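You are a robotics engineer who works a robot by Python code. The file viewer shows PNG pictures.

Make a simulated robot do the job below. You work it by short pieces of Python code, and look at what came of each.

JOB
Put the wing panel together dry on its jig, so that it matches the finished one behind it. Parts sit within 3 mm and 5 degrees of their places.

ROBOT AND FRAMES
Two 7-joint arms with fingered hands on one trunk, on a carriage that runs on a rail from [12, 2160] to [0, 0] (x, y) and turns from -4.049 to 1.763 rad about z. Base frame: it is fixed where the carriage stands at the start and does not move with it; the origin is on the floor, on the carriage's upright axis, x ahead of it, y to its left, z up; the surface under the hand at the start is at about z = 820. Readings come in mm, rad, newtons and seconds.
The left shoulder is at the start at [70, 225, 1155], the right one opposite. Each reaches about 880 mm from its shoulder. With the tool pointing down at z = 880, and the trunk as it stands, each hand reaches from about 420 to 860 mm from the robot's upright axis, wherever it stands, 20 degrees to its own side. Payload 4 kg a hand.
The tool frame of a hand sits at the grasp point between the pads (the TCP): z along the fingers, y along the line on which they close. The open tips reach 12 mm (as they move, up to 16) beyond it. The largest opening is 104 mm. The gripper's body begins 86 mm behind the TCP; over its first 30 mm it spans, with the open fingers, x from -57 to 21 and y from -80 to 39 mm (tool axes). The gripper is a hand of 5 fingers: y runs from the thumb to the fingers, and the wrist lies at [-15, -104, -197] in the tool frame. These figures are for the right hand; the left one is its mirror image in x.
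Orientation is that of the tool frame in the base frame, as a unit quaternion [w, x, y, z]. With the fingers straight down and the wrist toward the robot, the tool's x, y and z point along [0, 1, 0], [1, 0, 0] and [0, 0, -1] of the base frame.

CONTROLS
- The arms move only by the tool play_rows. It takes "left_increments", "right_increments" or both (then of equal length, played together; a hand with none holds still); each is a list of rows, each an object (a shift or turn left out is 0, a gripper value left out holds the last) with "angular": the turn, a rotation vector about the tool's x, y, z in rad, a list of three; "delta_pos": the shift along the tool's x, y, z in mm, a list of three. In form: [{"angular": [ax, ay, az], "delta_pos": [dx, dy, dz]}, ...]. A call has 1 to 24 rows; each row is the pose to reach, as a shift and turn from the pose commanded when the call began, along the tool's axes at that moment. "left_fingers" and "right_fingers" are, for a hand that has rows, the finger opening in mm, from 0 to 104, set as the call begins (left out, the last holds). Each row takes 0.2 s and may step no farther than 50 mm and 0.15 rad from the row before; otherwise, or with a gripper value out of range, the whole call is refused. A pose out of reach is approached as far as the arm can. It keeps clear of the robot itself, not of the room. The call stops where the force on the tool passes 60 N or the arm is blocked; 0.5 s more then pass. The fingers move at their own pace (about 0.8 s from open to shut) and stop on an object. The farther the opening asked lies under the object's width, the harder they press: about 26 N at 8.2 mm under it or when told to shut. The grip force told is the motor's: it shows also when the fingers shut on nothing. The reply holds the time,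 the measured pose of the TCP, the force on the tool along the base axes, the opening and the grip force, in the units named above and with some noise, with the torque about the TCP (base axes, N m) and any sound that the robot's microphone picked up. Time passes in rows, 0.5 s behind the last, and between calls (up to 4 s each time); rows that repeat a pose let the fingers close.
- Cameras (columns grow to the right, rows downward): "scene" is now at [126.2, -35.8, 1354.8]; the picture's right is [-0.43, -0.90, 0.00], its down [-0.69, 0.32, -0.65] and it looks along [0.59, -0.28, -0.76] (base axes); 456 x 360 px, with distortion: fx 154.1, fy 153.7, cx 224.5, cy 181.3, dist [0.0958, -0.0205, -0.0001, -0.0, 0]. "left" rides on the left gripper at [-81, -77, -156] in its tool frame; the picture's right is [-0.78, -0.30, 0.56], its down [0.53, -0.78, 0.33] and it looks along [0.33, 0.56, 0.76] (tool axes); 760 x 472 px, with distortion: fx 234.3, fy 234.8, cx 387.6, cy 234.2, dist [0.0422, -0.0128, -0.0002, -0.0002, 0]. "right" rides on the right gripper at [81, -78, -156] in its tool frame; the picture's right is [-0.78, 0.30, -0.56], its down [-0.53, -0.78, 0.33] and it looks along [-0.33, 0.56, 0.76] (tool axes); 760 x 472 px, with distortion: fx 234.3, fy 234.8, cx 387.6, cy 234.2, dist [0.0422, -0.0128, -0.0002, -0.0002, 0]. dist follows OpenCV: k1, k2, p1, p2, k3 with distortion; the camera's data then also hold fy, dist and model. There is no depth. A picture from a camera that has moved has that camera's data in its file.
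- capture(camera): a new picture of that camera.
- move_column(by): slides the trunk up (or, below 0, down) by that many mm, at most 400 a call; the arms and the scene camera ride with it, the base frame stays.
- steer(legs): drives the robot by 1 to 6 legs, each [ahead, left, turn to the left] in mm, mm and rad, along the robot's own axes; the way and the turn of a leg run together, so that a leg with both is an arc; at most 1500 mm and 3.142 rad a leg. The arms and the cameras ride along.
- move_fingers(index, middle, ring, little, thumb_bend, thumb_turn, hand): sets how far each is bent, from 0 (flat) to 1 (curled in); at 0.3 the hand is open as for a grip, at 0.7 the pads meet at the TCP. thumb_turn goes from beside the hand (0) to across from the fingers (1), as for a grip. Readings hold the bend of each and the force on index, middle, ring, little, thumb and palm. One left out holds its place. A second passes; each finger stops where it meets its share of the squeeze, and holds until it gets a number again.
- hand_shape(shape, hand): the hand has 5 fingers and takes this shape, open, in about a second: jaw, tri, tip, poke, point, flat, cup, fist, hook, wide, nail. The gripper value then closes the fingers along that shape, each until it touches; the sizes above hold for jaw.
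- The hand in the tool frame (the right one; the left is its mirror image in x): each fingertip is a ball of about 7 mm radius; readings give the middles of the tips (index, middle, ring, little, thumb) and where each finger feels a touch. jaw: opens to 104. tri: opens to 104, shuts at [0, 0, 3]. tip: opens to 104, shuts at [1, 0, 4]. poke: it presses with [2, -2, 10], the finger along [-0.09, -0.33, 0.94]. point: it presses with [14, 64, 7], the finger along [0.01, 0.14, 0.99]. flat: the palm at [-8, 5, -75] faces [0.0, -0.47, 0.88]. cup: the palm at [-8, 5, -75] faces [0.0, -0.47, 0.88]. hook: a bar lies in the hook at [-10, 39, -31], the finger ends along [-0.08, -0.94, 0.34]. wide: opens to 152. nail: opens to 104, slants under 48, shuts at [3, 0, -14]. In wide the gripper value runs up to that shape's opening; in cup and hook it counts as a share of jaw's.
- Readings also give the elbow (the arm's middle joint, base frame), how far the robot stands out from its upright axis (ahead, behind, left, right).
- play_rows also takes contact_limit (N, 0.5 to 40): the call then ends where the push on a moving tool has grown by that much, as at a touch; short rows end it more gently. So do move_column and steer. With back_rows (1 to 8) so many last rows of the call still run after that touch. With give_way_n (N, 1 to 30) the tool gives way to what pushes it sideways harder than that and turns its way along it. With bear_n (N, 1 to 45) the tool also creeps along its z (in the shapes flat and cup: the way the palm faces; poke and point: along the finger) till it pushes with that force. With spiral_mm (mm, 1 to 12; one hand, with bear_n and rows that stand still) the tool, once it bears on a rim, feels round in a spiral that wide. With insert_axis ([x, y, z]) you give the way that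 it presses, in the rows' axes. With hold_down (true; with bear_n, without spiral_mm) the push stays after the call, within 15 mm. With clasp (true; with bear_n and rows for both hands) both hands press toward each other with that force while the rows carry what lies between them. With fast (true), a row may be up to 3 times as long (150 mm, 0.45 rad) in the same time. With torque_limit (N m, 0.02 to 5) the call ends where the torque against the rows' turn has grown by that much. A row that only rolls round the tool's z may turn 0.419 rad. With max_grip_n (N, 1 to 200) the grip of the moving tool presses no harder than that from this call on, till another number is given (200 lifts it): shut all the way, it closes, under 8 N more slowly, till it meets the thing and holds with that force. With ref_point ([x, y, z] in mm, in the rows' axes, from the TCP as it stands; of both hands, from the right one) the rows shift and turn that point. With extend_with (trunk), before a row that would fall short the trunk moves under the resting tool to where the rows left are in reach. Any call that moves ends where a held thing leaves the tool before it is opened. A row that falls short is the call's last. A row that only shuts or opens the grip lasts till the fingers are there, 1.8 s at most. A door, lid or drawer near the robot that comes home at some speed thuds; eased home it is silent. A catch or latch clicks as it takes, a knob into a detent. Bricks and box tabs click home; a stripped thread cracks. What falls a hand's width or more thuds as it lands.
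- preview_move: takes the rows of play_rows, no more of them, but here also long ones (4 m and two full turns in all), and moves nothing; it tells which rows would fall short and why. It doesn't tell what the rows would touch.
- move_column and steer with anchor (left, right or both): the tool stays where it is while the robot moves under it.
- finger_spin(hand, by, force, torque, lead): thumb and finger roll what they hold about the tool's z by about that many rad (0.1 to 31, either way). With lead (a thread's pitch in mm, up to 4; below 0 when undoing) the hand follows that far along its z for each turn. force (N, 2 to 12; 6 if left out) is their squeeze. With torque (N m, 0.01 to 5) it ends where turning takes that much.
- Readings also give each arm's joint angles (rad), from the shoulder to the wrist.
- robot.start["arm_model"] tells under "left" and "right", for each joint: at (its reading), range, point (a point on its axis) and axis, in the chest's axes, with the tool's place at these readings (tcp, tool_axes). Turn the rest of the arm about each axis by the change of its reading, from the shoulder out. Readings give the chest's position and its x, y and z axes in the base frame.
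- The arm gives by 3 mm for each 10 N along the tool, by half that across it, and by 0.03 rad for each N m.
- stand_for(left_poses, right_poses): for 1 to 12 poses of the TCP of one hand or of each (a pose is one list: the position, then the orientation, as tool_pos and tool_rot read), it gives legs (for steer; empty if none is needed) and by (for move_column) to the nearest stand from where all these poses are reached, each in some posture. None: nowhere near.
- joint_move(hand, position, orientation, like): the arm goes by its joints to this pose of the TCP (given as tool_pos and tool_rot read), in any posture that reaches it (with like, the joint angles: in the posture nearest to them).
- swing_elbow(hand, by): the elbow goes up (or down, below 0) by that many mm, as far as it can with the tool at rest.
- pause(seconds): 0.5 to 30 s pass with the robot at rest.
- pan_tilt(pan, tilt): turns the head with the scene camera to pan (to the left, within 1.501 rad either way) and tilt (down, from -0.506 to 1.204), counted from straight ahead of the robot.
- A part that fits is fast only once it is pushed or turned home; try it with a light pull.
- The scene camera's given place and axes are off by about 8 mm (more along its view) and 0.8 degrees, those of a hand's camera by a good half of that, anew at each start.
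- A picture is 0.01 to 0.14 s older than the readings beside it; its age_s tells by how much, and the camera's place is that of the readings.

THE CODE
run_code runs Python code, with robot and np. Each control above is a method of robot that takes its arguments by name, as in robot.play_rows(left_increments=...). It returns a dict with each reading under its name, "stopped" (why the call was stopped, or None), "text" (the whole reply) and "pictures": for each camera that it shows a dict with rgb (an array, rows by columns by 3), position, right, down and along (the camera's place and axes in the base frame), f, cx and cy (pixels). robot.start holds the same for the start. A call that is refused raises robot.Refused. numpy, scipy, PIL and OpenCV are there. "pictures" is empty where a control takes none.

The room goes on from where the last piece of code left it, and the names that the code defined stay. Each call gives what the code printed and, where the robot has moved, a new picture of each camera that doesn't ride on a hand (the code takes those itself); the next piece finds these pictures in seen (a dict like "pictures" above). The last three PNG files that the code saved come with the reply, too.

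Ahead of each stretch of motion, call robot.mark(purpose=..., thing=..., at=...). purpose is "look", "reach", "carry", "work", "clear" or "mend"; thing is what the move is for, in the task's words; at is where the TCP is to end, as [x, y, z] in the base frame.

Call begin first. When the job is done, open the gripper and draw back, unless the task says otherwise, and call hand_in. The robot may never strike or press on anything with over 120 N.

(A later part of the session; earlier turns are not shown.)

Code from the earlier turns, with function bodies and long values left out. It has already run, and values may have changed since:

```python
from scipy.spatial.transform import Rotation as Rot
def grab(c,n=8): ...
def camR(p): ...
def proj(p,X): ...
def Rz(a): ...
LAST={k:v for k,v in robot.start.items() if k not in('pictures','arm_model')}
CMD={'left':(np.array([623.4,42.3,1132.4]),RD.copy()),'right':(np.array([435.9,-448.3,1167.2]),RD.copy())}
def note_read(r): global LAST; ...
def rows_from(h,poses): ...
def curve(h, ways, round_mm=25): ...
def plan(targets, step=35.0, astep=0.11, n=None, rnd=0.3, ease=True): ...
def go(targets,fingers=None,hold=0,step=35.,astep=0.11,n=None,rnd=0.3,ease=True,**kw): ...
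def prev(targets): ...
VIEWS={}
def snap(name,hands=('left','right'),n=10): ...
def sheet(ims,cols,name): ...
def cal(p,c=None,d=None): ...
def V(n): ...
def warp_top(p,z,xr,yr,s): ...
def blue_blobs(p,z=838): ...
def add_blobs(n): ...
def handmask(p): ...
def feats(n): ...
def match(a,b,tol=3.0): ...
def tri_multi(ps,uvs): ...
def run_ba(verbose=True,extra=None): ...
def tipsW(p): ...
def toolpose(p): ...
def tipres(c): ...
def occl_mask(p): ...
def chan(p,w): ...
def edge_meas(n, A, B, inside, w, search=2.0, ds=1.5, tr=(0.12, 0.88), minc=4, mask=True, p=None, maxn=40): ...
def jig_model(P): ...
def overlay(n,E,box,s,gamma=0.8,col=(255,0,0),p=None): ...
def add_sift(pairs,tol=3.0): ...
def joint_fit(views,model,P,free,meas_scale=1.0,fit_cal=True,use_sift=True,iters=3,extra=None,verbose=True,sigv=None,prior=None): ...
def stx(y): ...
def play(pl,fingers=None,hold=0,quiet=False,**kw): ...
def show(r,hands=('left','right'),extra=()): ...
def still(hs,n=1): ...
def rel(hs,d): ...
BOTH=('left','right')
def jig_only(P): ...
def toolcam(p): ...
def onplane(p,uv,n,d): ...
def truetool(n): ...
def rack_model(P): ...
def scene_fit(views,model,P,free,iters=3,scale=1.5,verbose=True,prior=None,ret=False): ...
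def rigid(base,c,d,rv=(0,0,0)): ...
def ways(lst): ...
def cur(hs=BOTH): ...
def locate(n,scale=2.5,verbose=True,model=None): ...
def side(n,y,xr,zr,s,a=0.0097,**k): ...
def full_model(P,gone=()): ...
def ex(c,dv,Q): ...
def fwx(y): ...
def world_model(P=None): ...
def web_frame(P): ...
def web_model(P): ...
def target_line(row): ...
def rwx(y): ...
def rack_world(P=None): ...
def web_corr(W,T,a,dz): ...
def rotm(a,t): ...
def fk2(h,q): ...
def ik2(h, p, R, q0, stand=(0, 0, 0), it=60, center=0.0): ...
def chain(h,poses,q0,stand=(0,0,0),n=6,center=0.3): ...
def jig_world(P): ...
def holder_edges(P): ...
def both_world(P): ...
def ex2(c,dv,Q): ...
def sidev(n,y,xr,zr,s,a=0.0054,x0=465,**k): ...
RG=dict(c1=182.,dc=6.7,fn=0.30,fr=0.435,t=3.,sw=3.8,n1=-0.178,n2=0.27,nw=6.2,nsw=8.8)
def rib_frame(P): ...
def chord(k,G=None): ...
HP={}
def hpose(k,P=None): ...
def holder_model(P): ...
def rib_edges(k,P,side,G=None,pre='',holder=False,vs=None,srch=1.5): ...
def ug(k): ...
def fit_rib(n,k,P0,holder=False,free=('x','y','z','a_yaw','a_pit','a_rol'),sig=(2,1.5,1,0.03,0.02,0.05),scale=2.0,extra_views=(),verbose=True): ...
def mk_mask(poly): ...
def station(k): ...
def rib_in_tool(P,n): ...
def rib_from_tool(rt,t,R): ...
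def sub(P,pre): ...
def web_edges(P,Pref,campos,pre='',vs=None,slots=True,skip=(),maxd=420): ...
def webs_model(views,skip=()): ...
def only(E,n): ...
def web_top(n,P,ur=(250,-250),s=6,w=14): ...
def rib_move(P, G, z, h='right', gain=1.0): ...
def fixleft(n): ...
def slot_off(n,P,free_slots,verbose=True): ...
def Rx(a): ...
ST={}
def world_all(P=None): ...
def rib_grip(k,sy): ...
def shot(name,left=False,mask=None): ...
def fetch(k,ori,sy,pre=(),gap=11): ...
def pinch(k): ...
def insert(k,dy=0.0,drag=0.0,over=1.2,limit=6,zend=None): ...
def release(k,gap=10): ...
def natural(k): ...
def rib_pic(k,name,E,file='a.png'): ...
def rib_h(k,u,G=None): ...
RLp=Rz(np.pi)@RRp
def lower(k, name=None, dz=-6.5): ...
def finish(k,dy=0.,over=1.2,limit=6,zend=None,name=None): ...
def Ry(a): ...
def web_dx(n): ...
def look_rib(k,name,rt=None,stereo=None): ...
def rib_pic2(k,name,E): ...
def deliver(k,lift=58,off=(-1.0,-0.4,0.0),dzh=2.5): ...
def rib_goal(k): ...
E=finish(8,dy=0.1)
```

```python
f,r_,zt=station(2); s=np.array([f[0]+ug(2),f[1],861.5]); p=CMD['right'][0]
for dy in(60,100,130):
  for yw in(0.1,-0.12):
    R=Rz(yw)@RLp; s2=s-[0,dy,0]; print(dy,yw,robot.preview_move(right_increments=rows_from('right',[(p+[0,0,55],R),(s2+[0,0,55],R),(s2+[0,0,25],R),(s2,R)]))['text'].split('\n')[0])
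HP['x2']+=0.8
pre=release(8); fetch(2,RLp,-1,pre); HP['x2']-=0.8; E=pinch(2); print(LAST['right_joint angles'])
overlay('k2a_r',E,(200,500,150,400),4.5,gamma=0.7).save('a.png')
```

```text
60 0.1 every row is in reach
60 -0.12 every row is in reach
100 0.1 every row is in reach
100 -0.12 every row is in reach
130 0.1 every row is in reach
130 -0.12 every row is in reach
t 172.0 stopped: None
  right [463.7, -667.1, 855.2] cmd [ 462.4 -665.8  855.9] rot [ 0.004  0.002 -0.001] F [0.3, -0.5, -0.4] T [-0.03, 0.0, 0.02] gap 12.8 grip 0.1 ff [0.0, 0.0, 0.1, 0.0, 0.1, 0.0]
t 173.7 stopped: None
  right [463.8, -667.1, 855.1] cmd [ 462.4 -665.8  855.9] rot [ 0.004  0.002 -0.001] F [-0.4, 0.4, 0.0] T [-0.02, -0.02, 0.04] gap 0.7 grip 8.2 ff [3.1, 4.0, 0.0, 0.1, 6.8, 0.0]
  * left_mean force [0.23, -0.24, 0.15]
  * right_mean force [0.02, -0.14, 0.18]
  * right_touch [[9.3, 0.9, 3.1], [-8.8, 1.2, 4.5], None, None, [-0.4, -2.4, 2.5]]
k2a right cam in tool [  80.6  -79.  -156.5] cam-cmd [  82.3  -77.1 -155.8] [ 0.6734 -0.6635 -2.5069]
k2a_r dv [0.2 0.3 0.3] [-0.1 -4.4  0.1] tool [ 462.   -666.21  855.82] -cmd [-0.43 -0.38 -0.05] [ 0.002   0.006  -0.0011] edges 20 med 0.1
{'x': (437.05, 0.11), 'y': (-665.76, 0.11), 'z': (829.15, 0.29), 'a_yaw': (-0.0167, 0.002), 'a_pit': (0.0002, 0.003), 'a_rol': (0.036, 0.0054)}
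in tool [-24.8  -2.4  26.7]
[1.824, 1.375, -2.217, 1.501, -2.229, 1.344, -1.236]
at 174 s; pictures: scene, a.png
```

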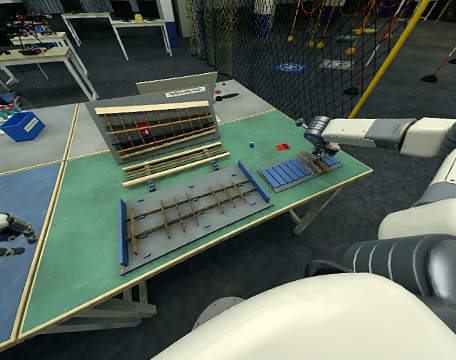

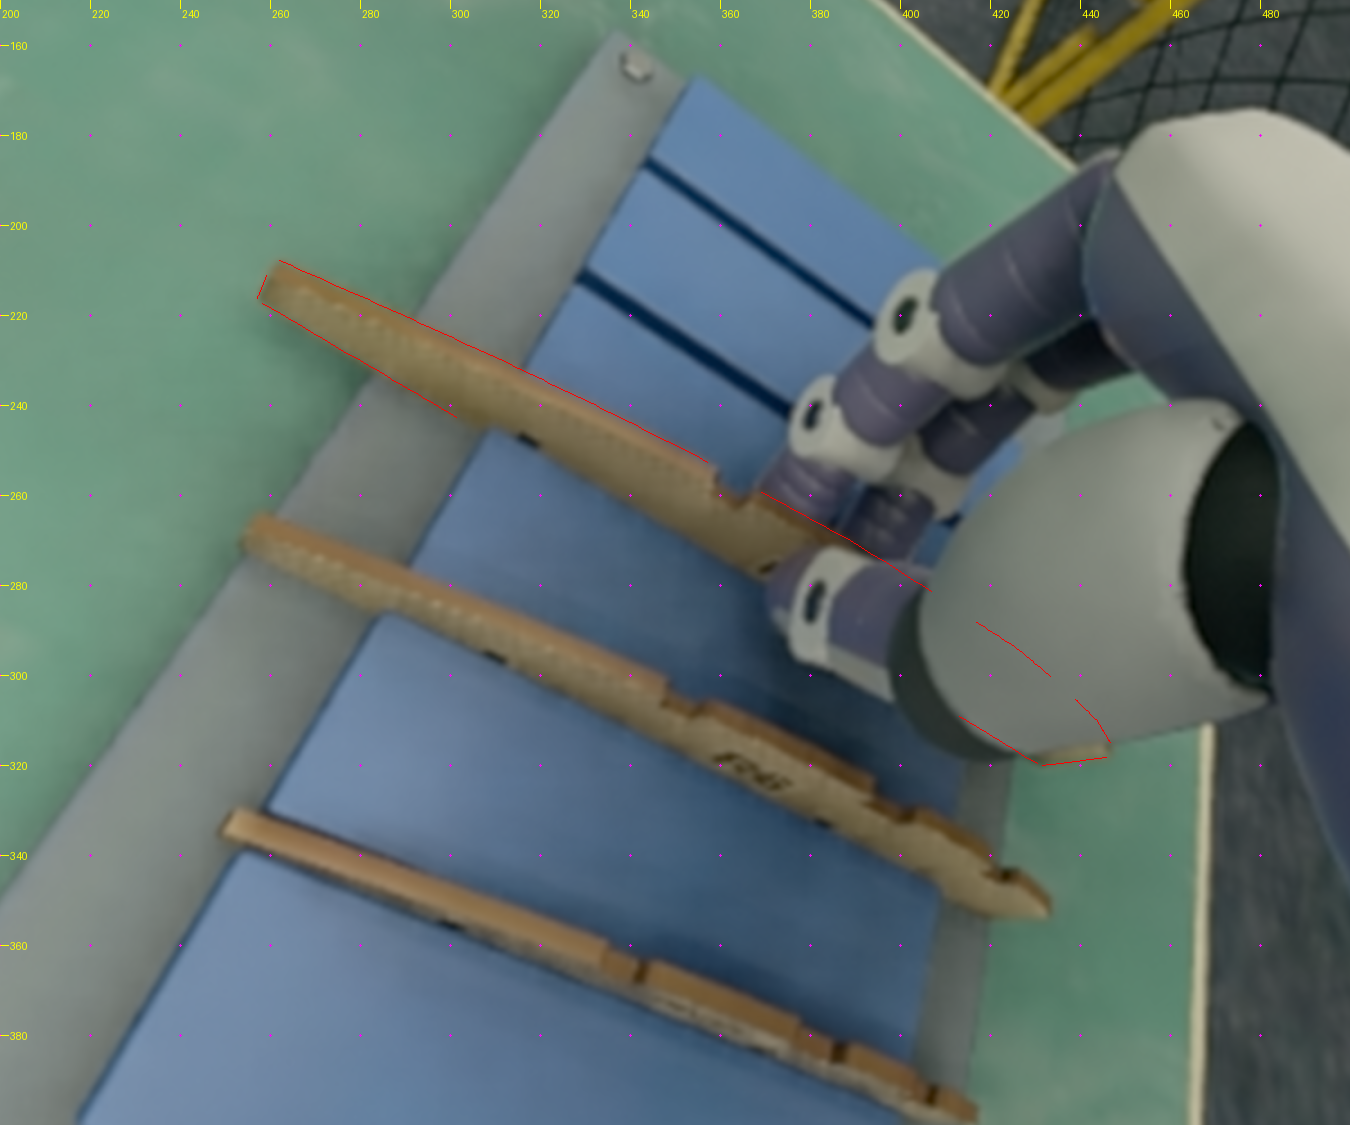

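```python
def campose(h):
    p=grab(h,10); return p['position'].copy(),camR(p).copy()
def slide(dy,turn=0.):
    a=campose('left')
    r=note_read(robot.steer(legs=[[0,float(dy),float(turn)]])); b=campose('left')
    Rw=b[1].T@a[1]; yaw=Rot.from_matrix(Rw).as_rotvec()[2]; Rw=Rz(yaw)
    print('moved',(b[0]-a[0]).round(2),'yaw',round(yaw,4),r['robot x, y, heading'],r['stopped'])
    for h in BOTH: CMD[h]=(b[0]+Rw@(CMD[h][0]-a[0]),Rw@CMD[h][1])
    show(r); return r
k=2; G,zt=rib_goal(k); p0,R0_=CMD['right']
r=play({'right':[(p0+[0,0,z],R0_) for z in(5,18,38,53,58)]})
r=slide(80)
```

```text
t 175.0 stopped: None
  right [463.1, -665.6, 913.4] cmd [ 462.4 -665.8  913.9] rot [0.004 0.002 0.001] F [-0.4, 0.0, -0.5] T [0.02, 0.01, -0.01] gap 0.6 grip 8.3 ff [3.2, 3.8, 0.1, 0.1, 7.0, 0.1]
  * right_touch [[9.5, 0.6, 2.4], [-9.0, 0.5, 3.9], None, None, [0.7, -2.6, 2.5]]
moved [ 2.  81.7 -0.8] yaw 0.0005 [1.1, 82.1, 0.001] None
t 176.5 stopped: None
  left [469.3, 421.2, 959.4] cmd [472.  421.8 959.2] rot [-0.006 -0.     0.004] F [0.0, -0.1, -0.3] T [-0.02, 0.02, 0.01] gap 10.0 grip 0.1 ff [0.0, 0.1, 0.1, 0.0, 0.0, 0.1]
  right [465.7, -583.6, 913.8] cmd [ 464.9 -584.1  913.1] rot [-0.002 -0.002  0.001] F [0.6, 0.3, 0.1] T [-0.05, 0.0, -0.03] gap 0.6 grip 8.4 ff [3.3, 3.7, 0.0, 0.0, 7.0, 0.1]
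  * right_touch [[8.7, 1.4, 3.4], [-8.7, 0.7, 4.3], None, None, [-0.2, -1.7, 2.8]]
at 176 s; pictures: scene
```

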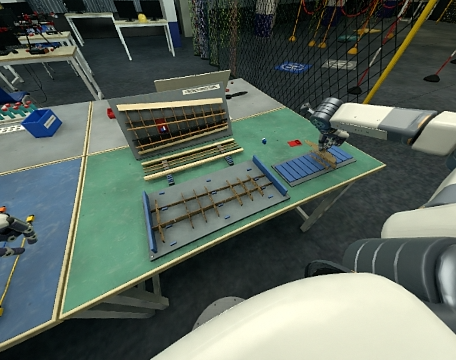

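```python
CMD['left']=(np.array([470.6,421.5,960.]),Rz(-0.0005)@CMD['left'][1]); CMD['right']=(p0+[0.8,81.6,58],R0_)
snap('L2',('left',)); locate('L2_l',scale=3); locate('L2_l',scale=1.5); LREF='L2_l'
def fixleft(n):
    p=VIEWS[n]
    for k in('position','right','down','along','dv'): p[k]=VIEWS[LREF][k].copy()
ST[2]['rt']=natural(2); P1=rib_from_tool(ST[2]['rt'],CMD['right'][0]+[-1,-0.4,0],R0_)
hov,Rh=rib_move(P1,G,zt+3.0); print(hov)
wp=[(np.array([hov[0],hov[1],918.]),Rh),(hov+[0,0,7],Rh)]
pl=plan({'right':wp},step=42,rnd=0.4)['right']+[(hov+[0,0,z],Rh) for z in(4,2,0)]
r=play({'right':pl}); assert not r['stopped']; print(r['right_joint angles'])
E=look_rib(2,'k2b'); web_dx('k2b_r'); rib_pic2(2,'k2b',E)
```

```text
L2 left cam in tool [ -78.9  -78.  -155.4] cam-cmd [ -79.7  -79.1 -154.7] [0.6767 0.6773 2.5097]
L2_l dv [ 1.4 -1.1 -1.1] [-1.1 -0.2  1.2] tool [469.58 421.34 959.63] -cmd [-1.02 -0.16 -0.37] [-0.0057 -0.0048  0.0037] edges 18 med 0.18
L2_l dv [ 1.4 -1.1 -1. ] [-1.1 -0.2  1.1] tool [469.62 421.28 959.6 ] -cmd [-0.98 -0.22 -0.4 ] [-0.0056 -0.0048  0.0035] edges 18 med 0.2
[465.96590468 102.85220773 889.78181913]
t 182.3 stopped: None
  right [468.9, 101.2, 890.1] cmd [466.  102.9 889.8] rot [-0.    -0.002  0.002] F [0.0, 0.2, -0.2] T [0.01, 0.0, 0.01] gap 0.6 grip 7.3 ff [3.1, 3.7, 0.0, 0.0, 6.8, 0.0]
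  * right_touch [[9.0, 0.4, 3.0], [-8.4, 0.9, 2.9], None, None, [0.2, -2.5, 3.1]]
[1.62, -0.124, -1.868, 1.377, -1.525, 2.007, -0.093]
k2b left cam in tool [ -80.6  -79.3 -156.3] cam-cmd [ -81.7  -79.2 -156. ] [0.6808 0.6778 2.51  ]
k2b right cam in tool [  81.3  -78.4 -154.4] cam-cmd [  83.7  -77.  -154.7] [ 0.6673 -0.6734 -2.5049]
k2b_r dv [ 0.8 -0.4  0.3] [ 2.4 -3.3  0.3] tool [467.83 100.78 889.2 ] -cmd [ 1.86 -2.08 -0.58] [-0.0011  0.0011  0.0022] edges 47 med 0.19
pred {'x': 442.879, 'y': 101.677, 'z': 862.391, 'a_yaw': 0.001, 'a_pit': -0.001, 'a_rol': 0.001}
{'x': (443.3, 0.1), 'y': (101.68, 0.11), 'z': (861.23, 0.11), 'a_yaw': (-0.0369, 0.0014), 'a_pit': (0.0087, 0.0018), 'a_rol': (0.0131, 0.0035)}
rib  {'x': 443.295, 'y': 101.684, 'z': 861.228, 'a_yaw': -0.037, 'a_pit': 0.009, 'a_rol': 0.013}
goal {'x': 440.047, 'y': 103.617, 'z': 834.689, 'a_yaw': -0.008, 'a_pit': 0.0, 'a_rol': 0.0} web top 859.9
web dx 0.14 0.66
at 182 s; pictures: scene, a.png, b.png
```

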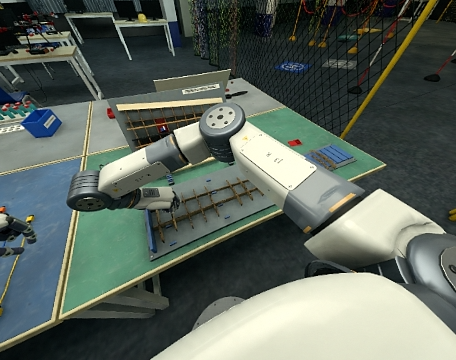

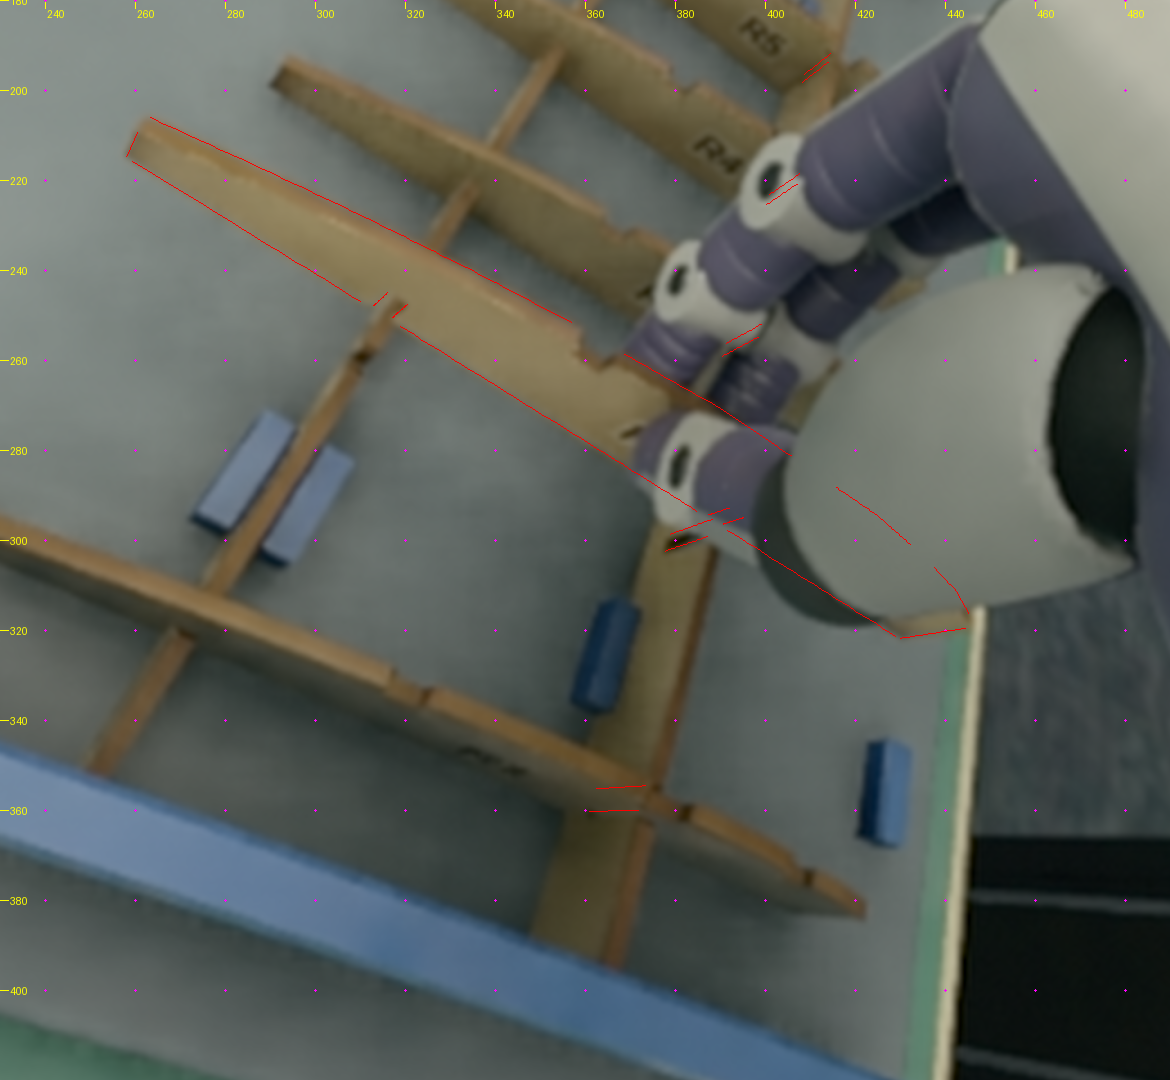

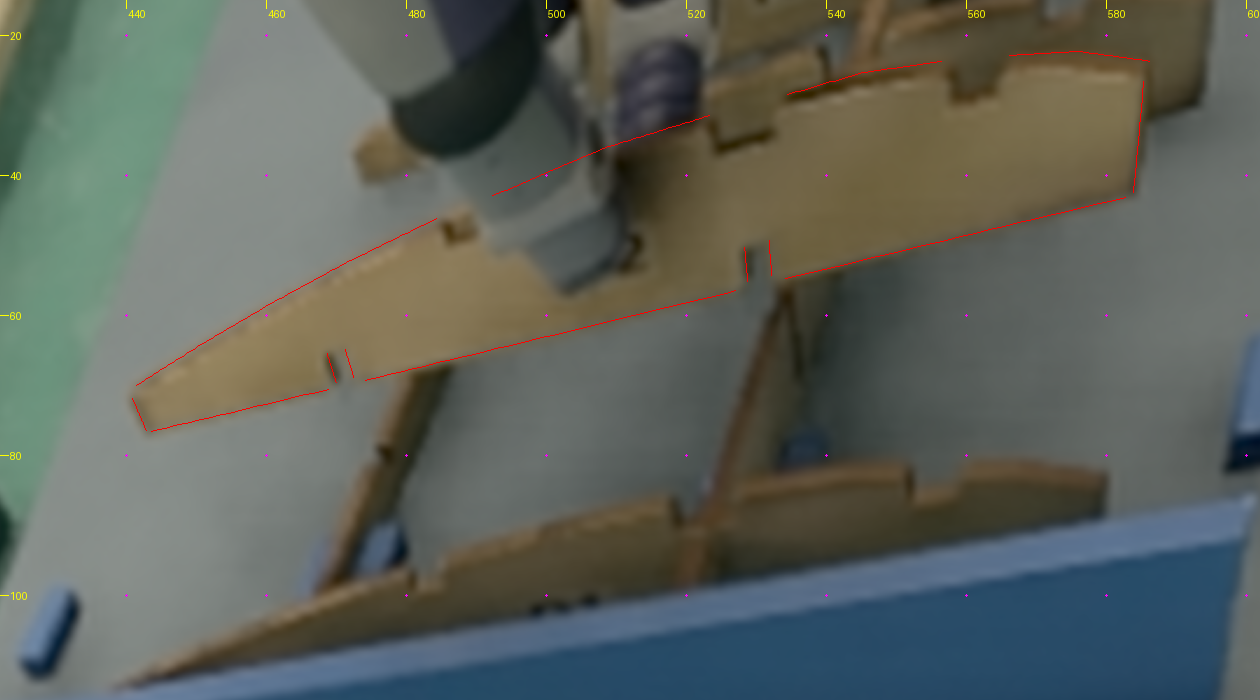

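```python
P=ST[2]['Pb']; G,zt=rib_goal(2); G['x']+=0.3
a=rib_move(P,G,zt+1.2); b=rib_move(P,G,zt-6.5); c=rib_move(P,G,833.5)
r=prev({'right':[a,b,c]})
if 'short' not in r['text']:
    pl=plan({'right':[a]},n=2,ease=False)['right']+[a,((a[0]+b[0])/2,b[1]),b]
    r=play({'right':pl},contact_limit=5); print(r['right_joint angles'])
    E=look_rib(2,'k2m',rib_in_tool(P,ST[2]['nb'])); rib_pic2(2,'k2m',E)
```

```text
every row is in reach
right fingertips at the last pose, as now bent (base frame): [[474.0, 98.0, 858.0], [456.0, 97.0, 859.0], [440.0, 113.0, 927.0], [428.0, 114.0, 932.0], [465.0, 112.0, 859.0]]
t 183.6 stopped: None
  right [465.1, 104.1, 881.2] cmd [463.2 105.1 881.8] rot [ 0.001 -0.002 -0.002] F [-0.3, 0.1, -0.5] T [0.01, 0.0, 0.01] gap 0.6 grip 8.0 ff [3.1, 3.6, 0.0, 0.1, 6.7, 0.0]
  * right_touch [[8.2, 0.6, 3.8], [-8.7, 1.2, 3.1], None, None, [-0.7, -2.5, 2.4]]
[1.587, -0.12, -1.854, 1.388, -1.562, 2.004, -0.099]
k2m left cam in tool [ -80.7  -78.7 -156.5] cam-cmd [ -81.8  -79.3 -155.5] [0.6801 0.6769 2.5096]
k2m right cam in tool [  81.6  -77.6 -155.9] cam-cmd [  83.4  -76.4 -155.4] [ 0.6734 -0.674  -2.5098]
k2m_r dv [0.7 0.2 0.3] [ 2.8 -0.5  0.8] tool [464.2  103.42 881.62] -cmd [ 0.98 -1.64 -0.21] [-0.0011  0.0007 -0.0033] edges 46 med 0.21
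pred {'x': 439.428, 'y': 104.133, 'z': 853.854, 'a_yaw': -0.014, 'a_pit': 0.0, 'a_rol': -0.0}
{'x': (439.72, 0.06), 'y': (104.28, 0.1), 'z': (854.33, 0.11), 'a_yaw': (-0.0126, 0.0013), 'a_pit': (0.0014, 0.0018), 'a_rol': (0.0058, 0.0035)}
rib  {'x': 439.715, 'y': 104.283, 'z': 854.326, 'a_yaw': -0.013, 'a_pit': 0.001, 'a_rol': 0.006}
goal {'x': 440.047, 'y': 103.617, 'z': 834.689, 'a_yaw': -0.008, 'a_pit': 0.0, 'a_rol': 0.0} web top 859.9
at 184 s; pictures: scene, a.png, b.png
```

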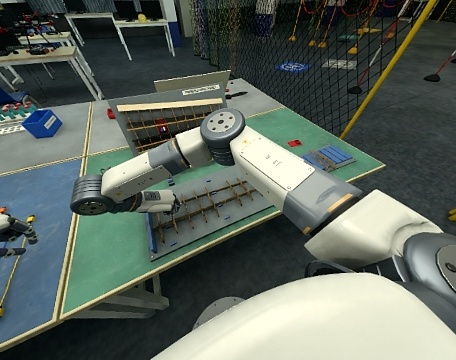

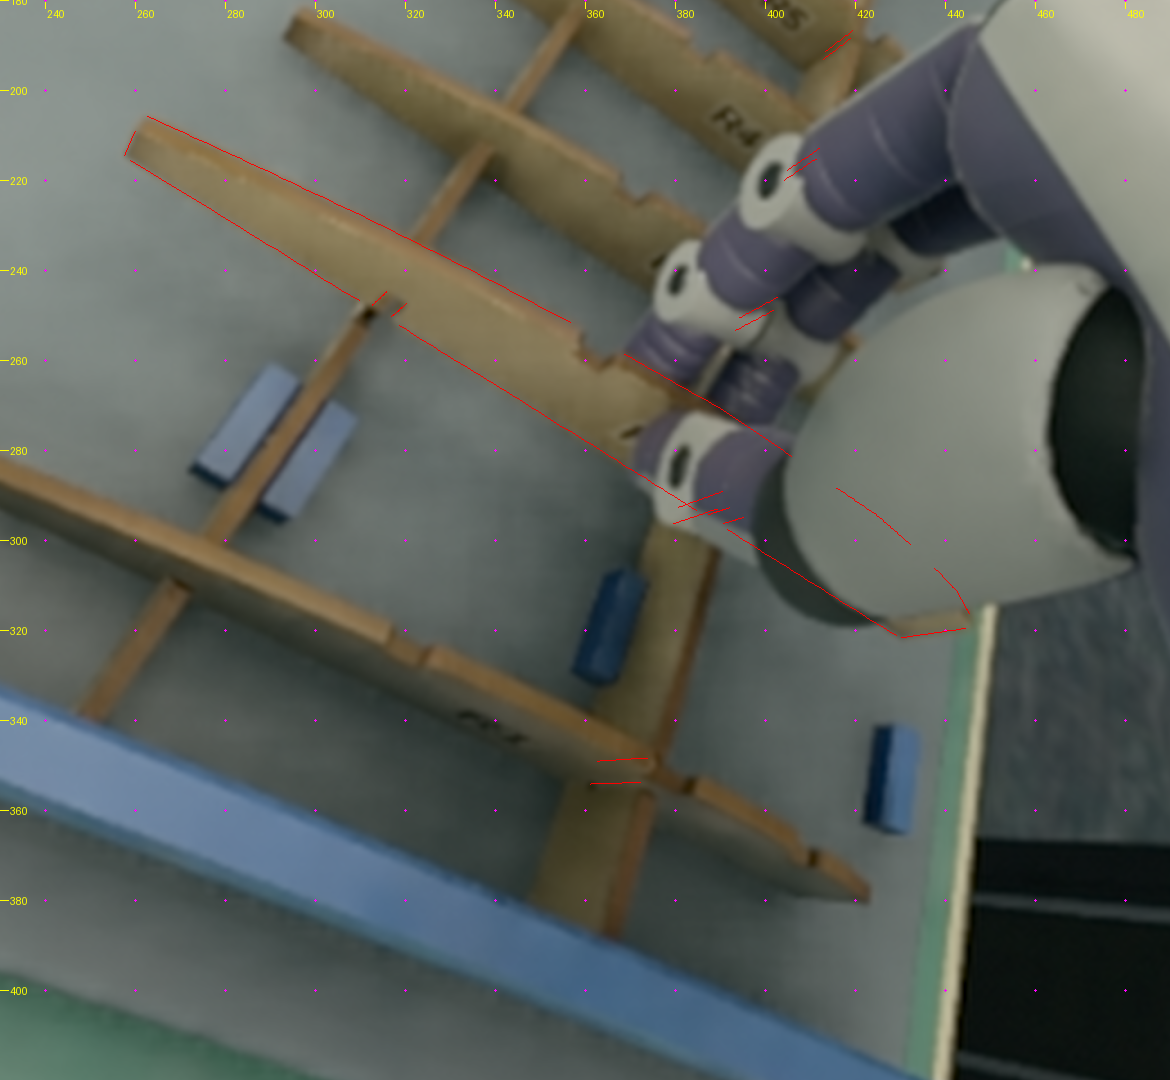

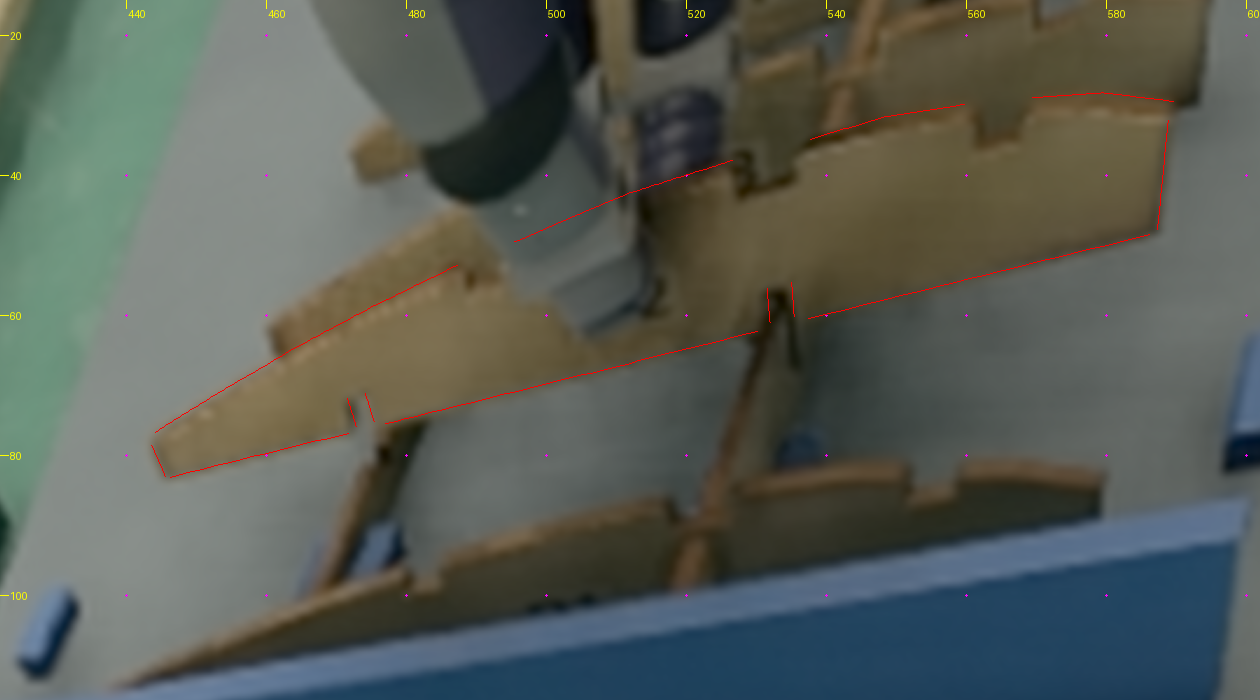

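```python
E=finish(2,dy=0.3); rib_pic2(2,'k2c',E)
```

```text
shift [ 0.4 -0.4 -0.5]
t 185.7 stopped: None
  right [465.5, 103.5, 861.2] cmd [463.6 104.6 861. ] rot [ 0.003 -0.003 -0.001] F [-0.3, -1.4, 2.5] T [-0.01, 0.0, 0.02] gap 0.1 grip 7.6 ff [3.5, 4.1, 0.0, 0.1, 6.4, 0.0]
  * right_touch [[9.0, 0.8, 3.2], [-8.7, 1.1, 4.3], None, None, [-1.1, -1.7, 2.9]]
k2c left cam in tool [ -80.7  -78.8 -156.4] cam-cmd [ -81.9  -79.3 -155.6] [0.6804 0.6774 2.5096]
k2c right cam in tool [  80.4  -79.3 -155.8] cam-cmd [  81.9  -77.6 -156.4] [ 0.6678 -0.6731 -2.5081]
k2c_r dv [-0.1 -0.5  0.9] [ 0.5 -1.6  0.2] tool [464.59 103.15 860.85] -cmd [ 1.01 -1.48 -0.11] [-0.0016 -0.0017  0.0009] edges 39 med 0.19
pred {'x': 440.129, 'y': 103.954, 'z': 833.535, 'a_yaw': -0.004, 'a_pit': 0.003, 'a_rol': 0.001}
{'x': (439.63, 0.09), 'y': (104.27, 0.1), 'z': (833.97, 0.12), 'a_yaw': (-0.0151, 0.0013), 'a_pit': (-0.0016, 0.0019), 'a_rol': (-0.007, 0.0036)}
rib  {'x': 439.629, 'y': 104.267, 'z': 833.97, 'a_yaw': -0.015, 'a_pit': -0.002, 'a_rol': -0.007}
goal {'x': 440.047, 'y': 103.617, 'z': 834.689, 'a_yaw': -0.008, 'a_pit': 0.0, 'a_rol': 0.0} web top 859.9
at 186 s; pictures: scene, a.png, b.png
```

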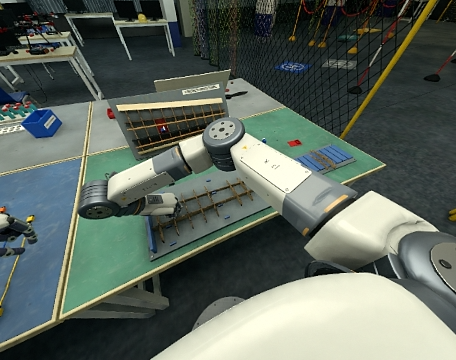

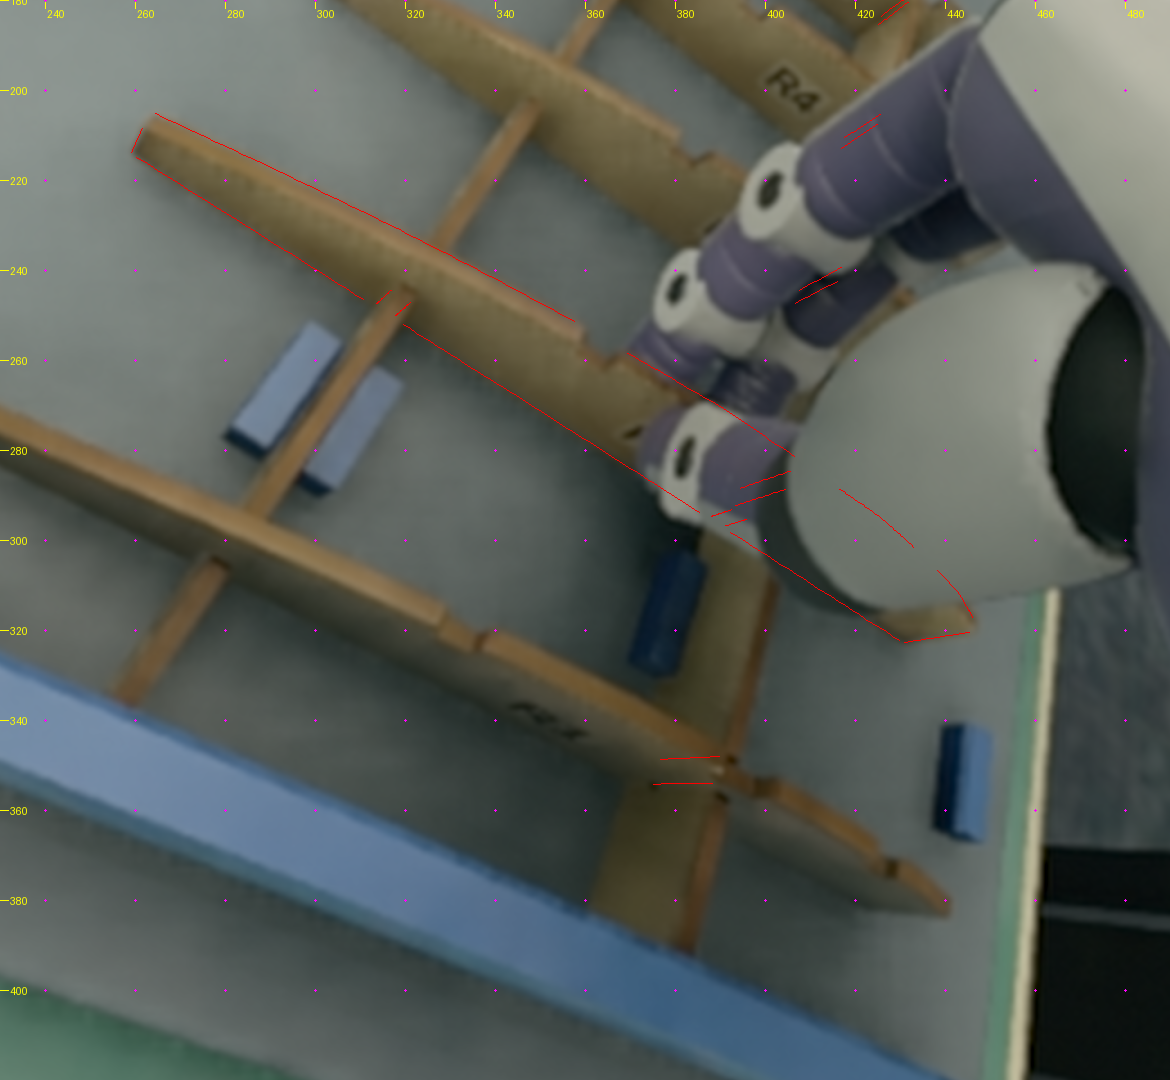

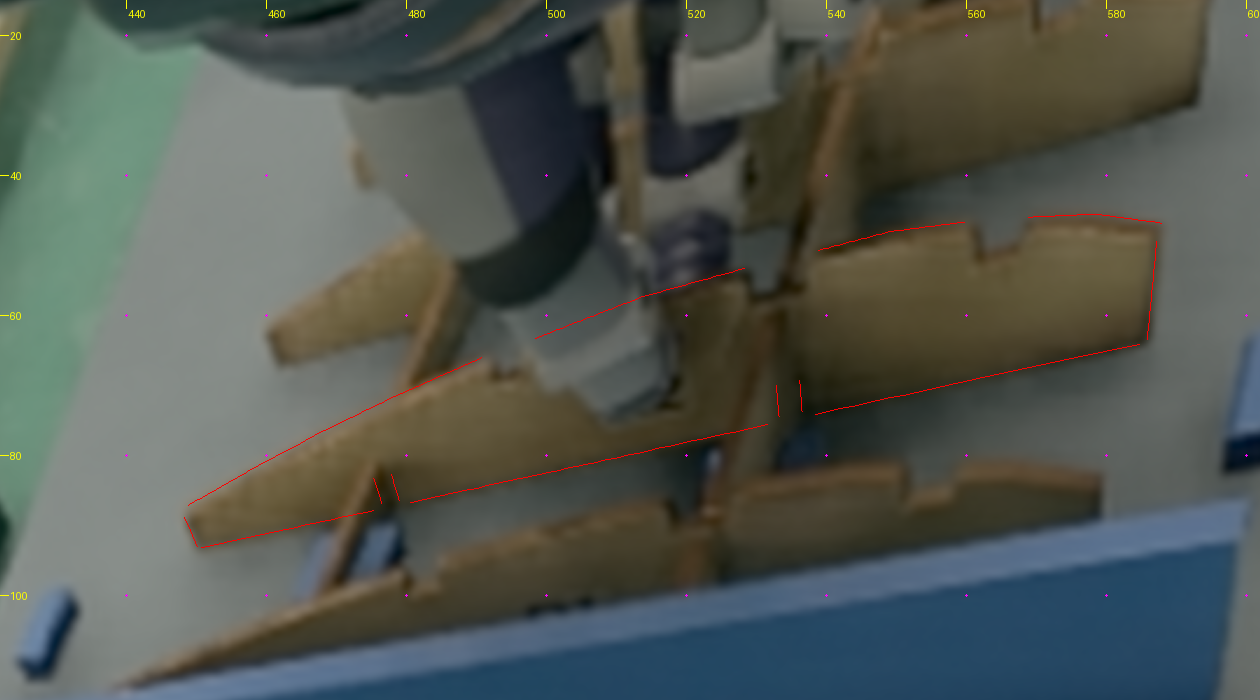

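```python
CMD['right']=(CMD['right'][0]+[1.3,-1.0,0],CMD['right'][1])
g=rib_grip(6,-1); r=prev({'right':[(CMD['right'][0]+[0,0,50],CMD['right'][1]),(g+[0,0,55],RLp),(g,RLp)]})
assert 'short' not in r['text']
pre=release(2); fetch(6,RLp,-1,pre); E=pinch(6); print(LAST['right_joint angles'])
overlay('k6a_r',E,(200,500,150,400),4.5,gamma=0.7).save('a.png')
```

```text
every row is in reach
right fingertips at the last pose, as now bent (base frame): [[468.0, -637.0, 848.0], [450.0, -637.0, 848.0], [434.0, -622.0, 916.0], [423.0, -620.0, 920.0], [458.0, -626.0, 849.0]]
t 193.6 stopped: None
  right [458.8, -631.1, 850.4] cmd [ 458.1 -631.7  851.2] rot [ 0.002 -0.002 -0.001] F [0.3, 0.5, 0.0] T [-0.03, -0.01, 0.01] gap 10.7 grip 0.0 ff [0.0, 0.0, 0.0, 0.0, 0.0, 0.0]
t 194.8 stopped: None
  right [458.7, -631.5, 850.6] cmd [ 458.1 -631.7  851.2] rot [ 0.004 -0.002 -0.001] F [0.0, -0.2, -0.5] T [0.02, -0.03, -0.01] gap 0.0 grip 7.8 ff [3.6, 4.2, 0.0, 0.0, 7.3, 0.1]
  * left_mean force [-0.04, 0.06, 0.19]
  * right_mean force [0.21, -0.19, 0.26]
  * right_touch [[8.9, 1.3, 4.0], [-8.9, 2.9, 4.1], None, None, [-0.3, -2.1, 2.7]]
k6a right cam in tool [  81.3  -77.5 -156.1] cam-cmd [  81.6  -77.  -156. ] [ 0.6707 -0.6674 -2.5109]
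k6a_r dv [-0.4  0.5  1.4] [-1.  -6.6  2.9] tool [ 457.1  -632.97  850.33] -cmd [-1.03 -1.27 -0.83] [-0.0012  0.0051 -0.0019] edges 22 med 0.07
{'x': (437.17, 0.1), 'y': (-634.75, 0.54), 'z': (829.13, 0.3), 'a_yaw': (0.0024, 0.0053), 'a_pit': (-0.0002, 0.003), 'a_rol': (0.099, 0.0113)}
in tool [-19.8   0.2  21.4]
[1.784, 1.395, -2.185, 1.377, -2.218, 1.251, -1.337]
at 195 s; pictures: scene, a.png
```

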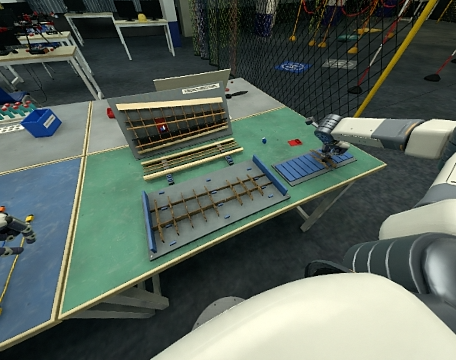

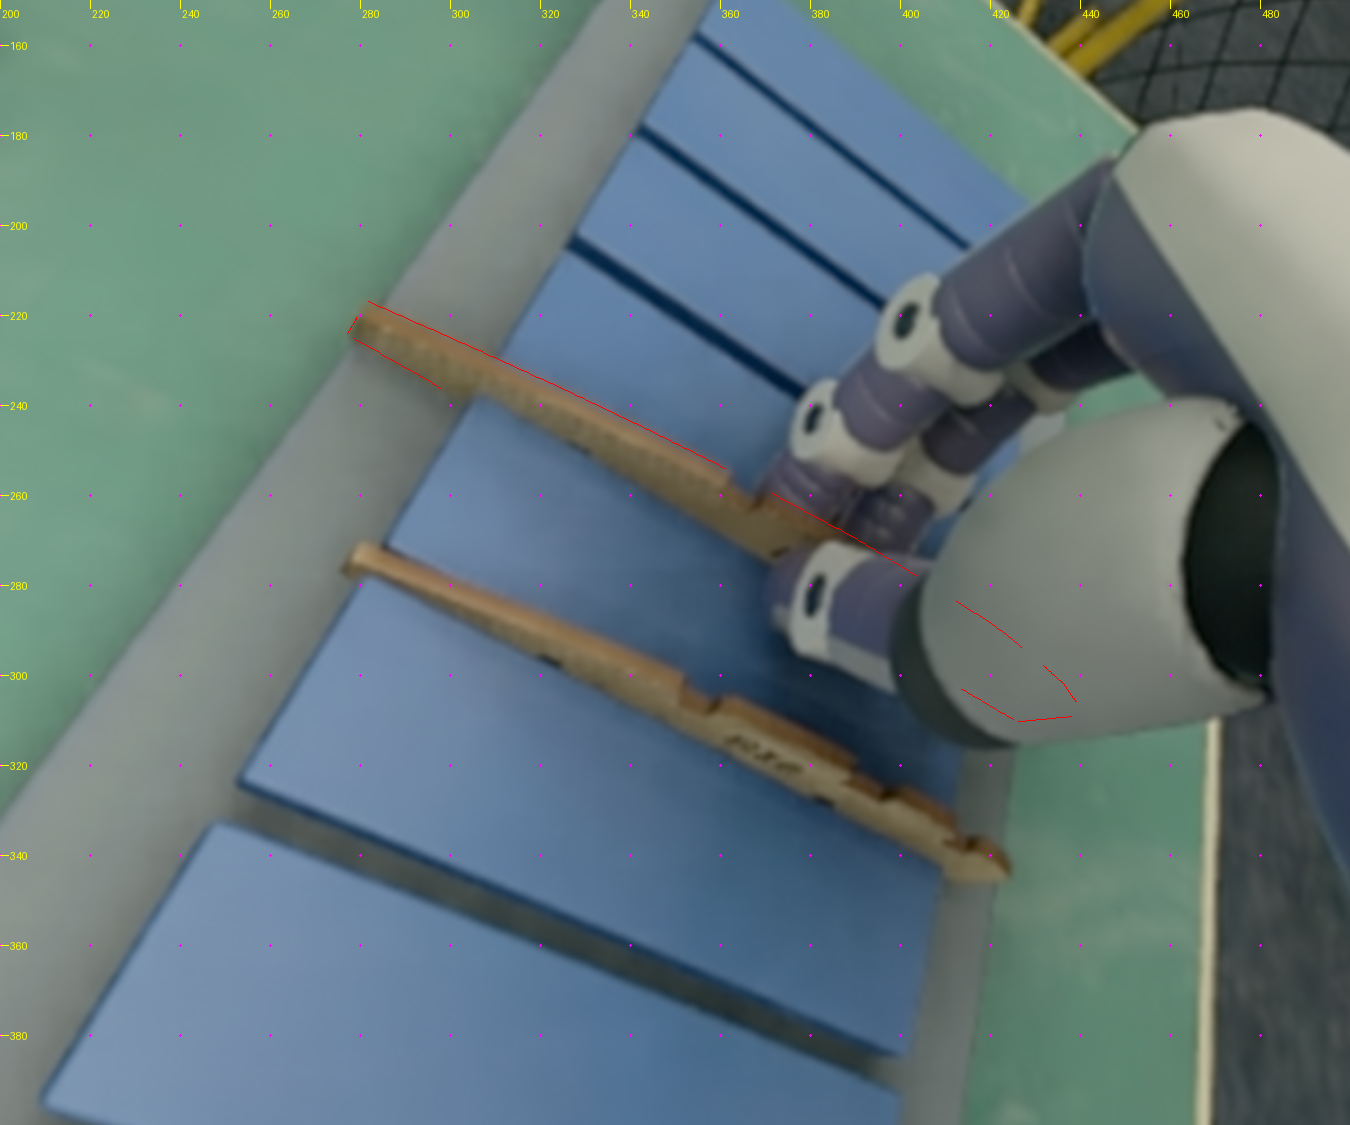

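```python
P10,_=fit_rib('k6a_r',10,hpose(10),True,sig=(1,1,0.3,0.01,0.003,0.05),scale=2.5)
E=deliver(6,dzh=3.0); web_dx('k6b_r'); rib_pic(6,'k6b',E); print(LAST['right_fingertips'],LAST['right_joint angles'])
```

```text
{'x': (438.32, 0.13), 'y': (-599.65, 0.14), 'z': (829.69, 0.34), 'a_yaw': (-0.0046, 0.0014), 'a_pit': (-0.0002, 0.003), 'a_rol': (-0.0121, 0.0083)}
t 199.7 stopped: None
  right [461.6, -95.2, 878.9] cmd [460.  -96.5 879.4] rot [ 0.004 -0.002  0.004] F [0.2, -0.1, -0.2] T [0.05, 0.03, -0.03] gap 0.0 grip 7.5 ff [3.7, 3.6, 0.0, 0.1, 7.3, 0.0]
  * right_touch [[9.3, 0.9, 3.1], [-8.7, 0.8, 3.6], None, None, [-0.2, -2.4, 3.1]]
k6b left cam in tool [ -80.7  -78.7 -156.4] cam-cmd [ -81.8  -79.6 -155.7] [0.6805 0.6774 2.5099]
k6b right cam in tool [  79.6  -78.4 -156.5] cam-cmd [  80.5  -79.5 -156.6] [ 0.6687 -0.6706 -2.5032]
k6b_r dv [-0.1 -0.6 -0.1] [ 2.7 -1.7  0.7] tool [459.62 -95.33 880.2 ] -cmd [-0.35  1.19  0.8 ] [0.0018 0.0024 0.0038] edges 34 med 0.16
pred {'x': 439.655, 'y': -94.02, 'z': 858.811, 'a_yaw': -0.046, 'a_pit': -0.002, 'a_rol': -0.002}
{'x': (440.56, 0.12), 'y': (-94.73, 0.37), 'z': (858.93, 0.63), 'a_yaw': (0.0115, 0.0066), 'a_pit': (0.0283, 0.0112), 'a_rol': (0.014, 0.0049)}
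rib  {'x': 440.556, 'y': -94.732, 'z': 858.928, 'a_yaw': 0.011, 'a_pit': 0.028, 'a_rol': 0.014}
goal {'x': 439.056, 'y': -96.381, 'z': 834.689, 'a_yaw': -0.01, 'a_pit': 0.0, 'a_rol': 0.0} web top 855.0
web dx -0.43 0.31
[[8.9, 6.0, 3.3], [-8.6, 5.4, 4.2], [-24.7, -3.6, -64.4], [-37.6, -4.9, -69.6], [-0.2, -7.5, 2.7]] [1.815, 0.361, -2.138, 1.885, -1.571, 1.77, -0.115]
at 200 s; pictures: scene, a.png
```

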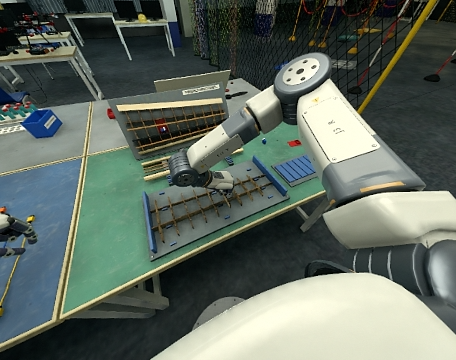

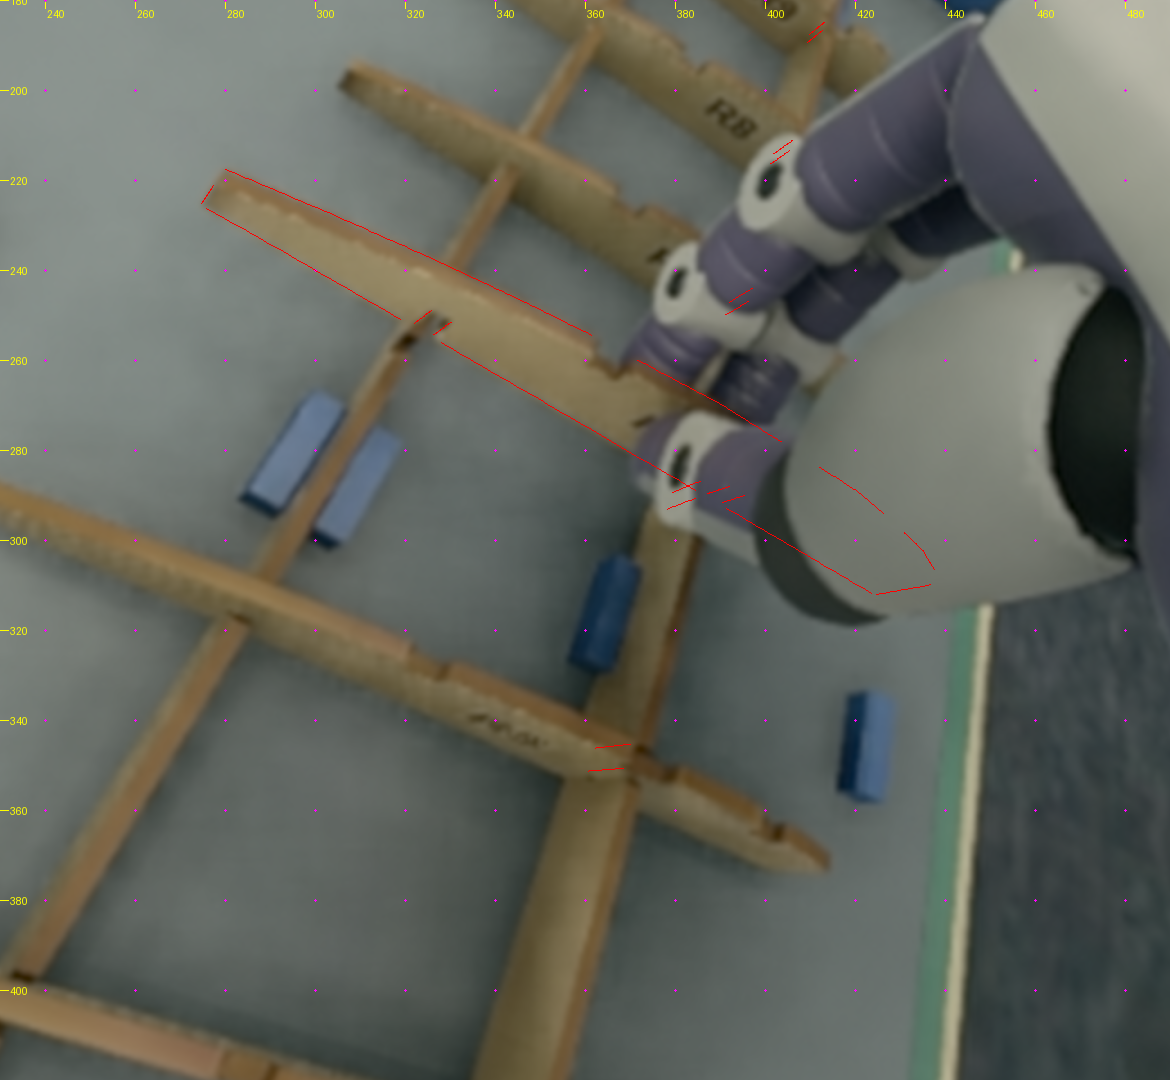

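```python
n='k6b_r'; P0=dict(ST[6]['Pb'],a_pit=-0.002,a_yaw=-0.004)
Pa,E=fit_rib(n,6,P0,free=('x','y','z','a_yaw','a_rol'),sig=(1,2,0.6,0.05,0.012,0.08),scale=2)
print(proj(V('k6b_l'),np.array([470,-96,865.])))
Pb,E=fit_rib(n,6,Pa,extra_views=['k6b_l'],sig=(1,2,0.6,0.05,0.012,0.08),scale=1.5)
ST[6]['Pb']=Pb; rib_pic2(6,'k6b',{a:b for a,b in E.items() if a.startswith(n)})
```

```text
{'x': (440.39, 0.1), 'y': (-93.58, 0.36), 'z': (861.0, 0.67), 'a_yaw': (-0.0055, 0.0017), 'a_rol': (0.0173, 0.0054)}
[544.1915076  -54.84872786]
{'x': (440.41, 0.1), 'y': (-93.6, 0.31), 'z': (860.97, 0.54), 'a_yaw': (-0.004, 0.005), 'a_pit': (0.0006, 0.0083), 'a_rol': (0.0176, 0.0049)}
at 200 s; pictures: a.png, b.png
```

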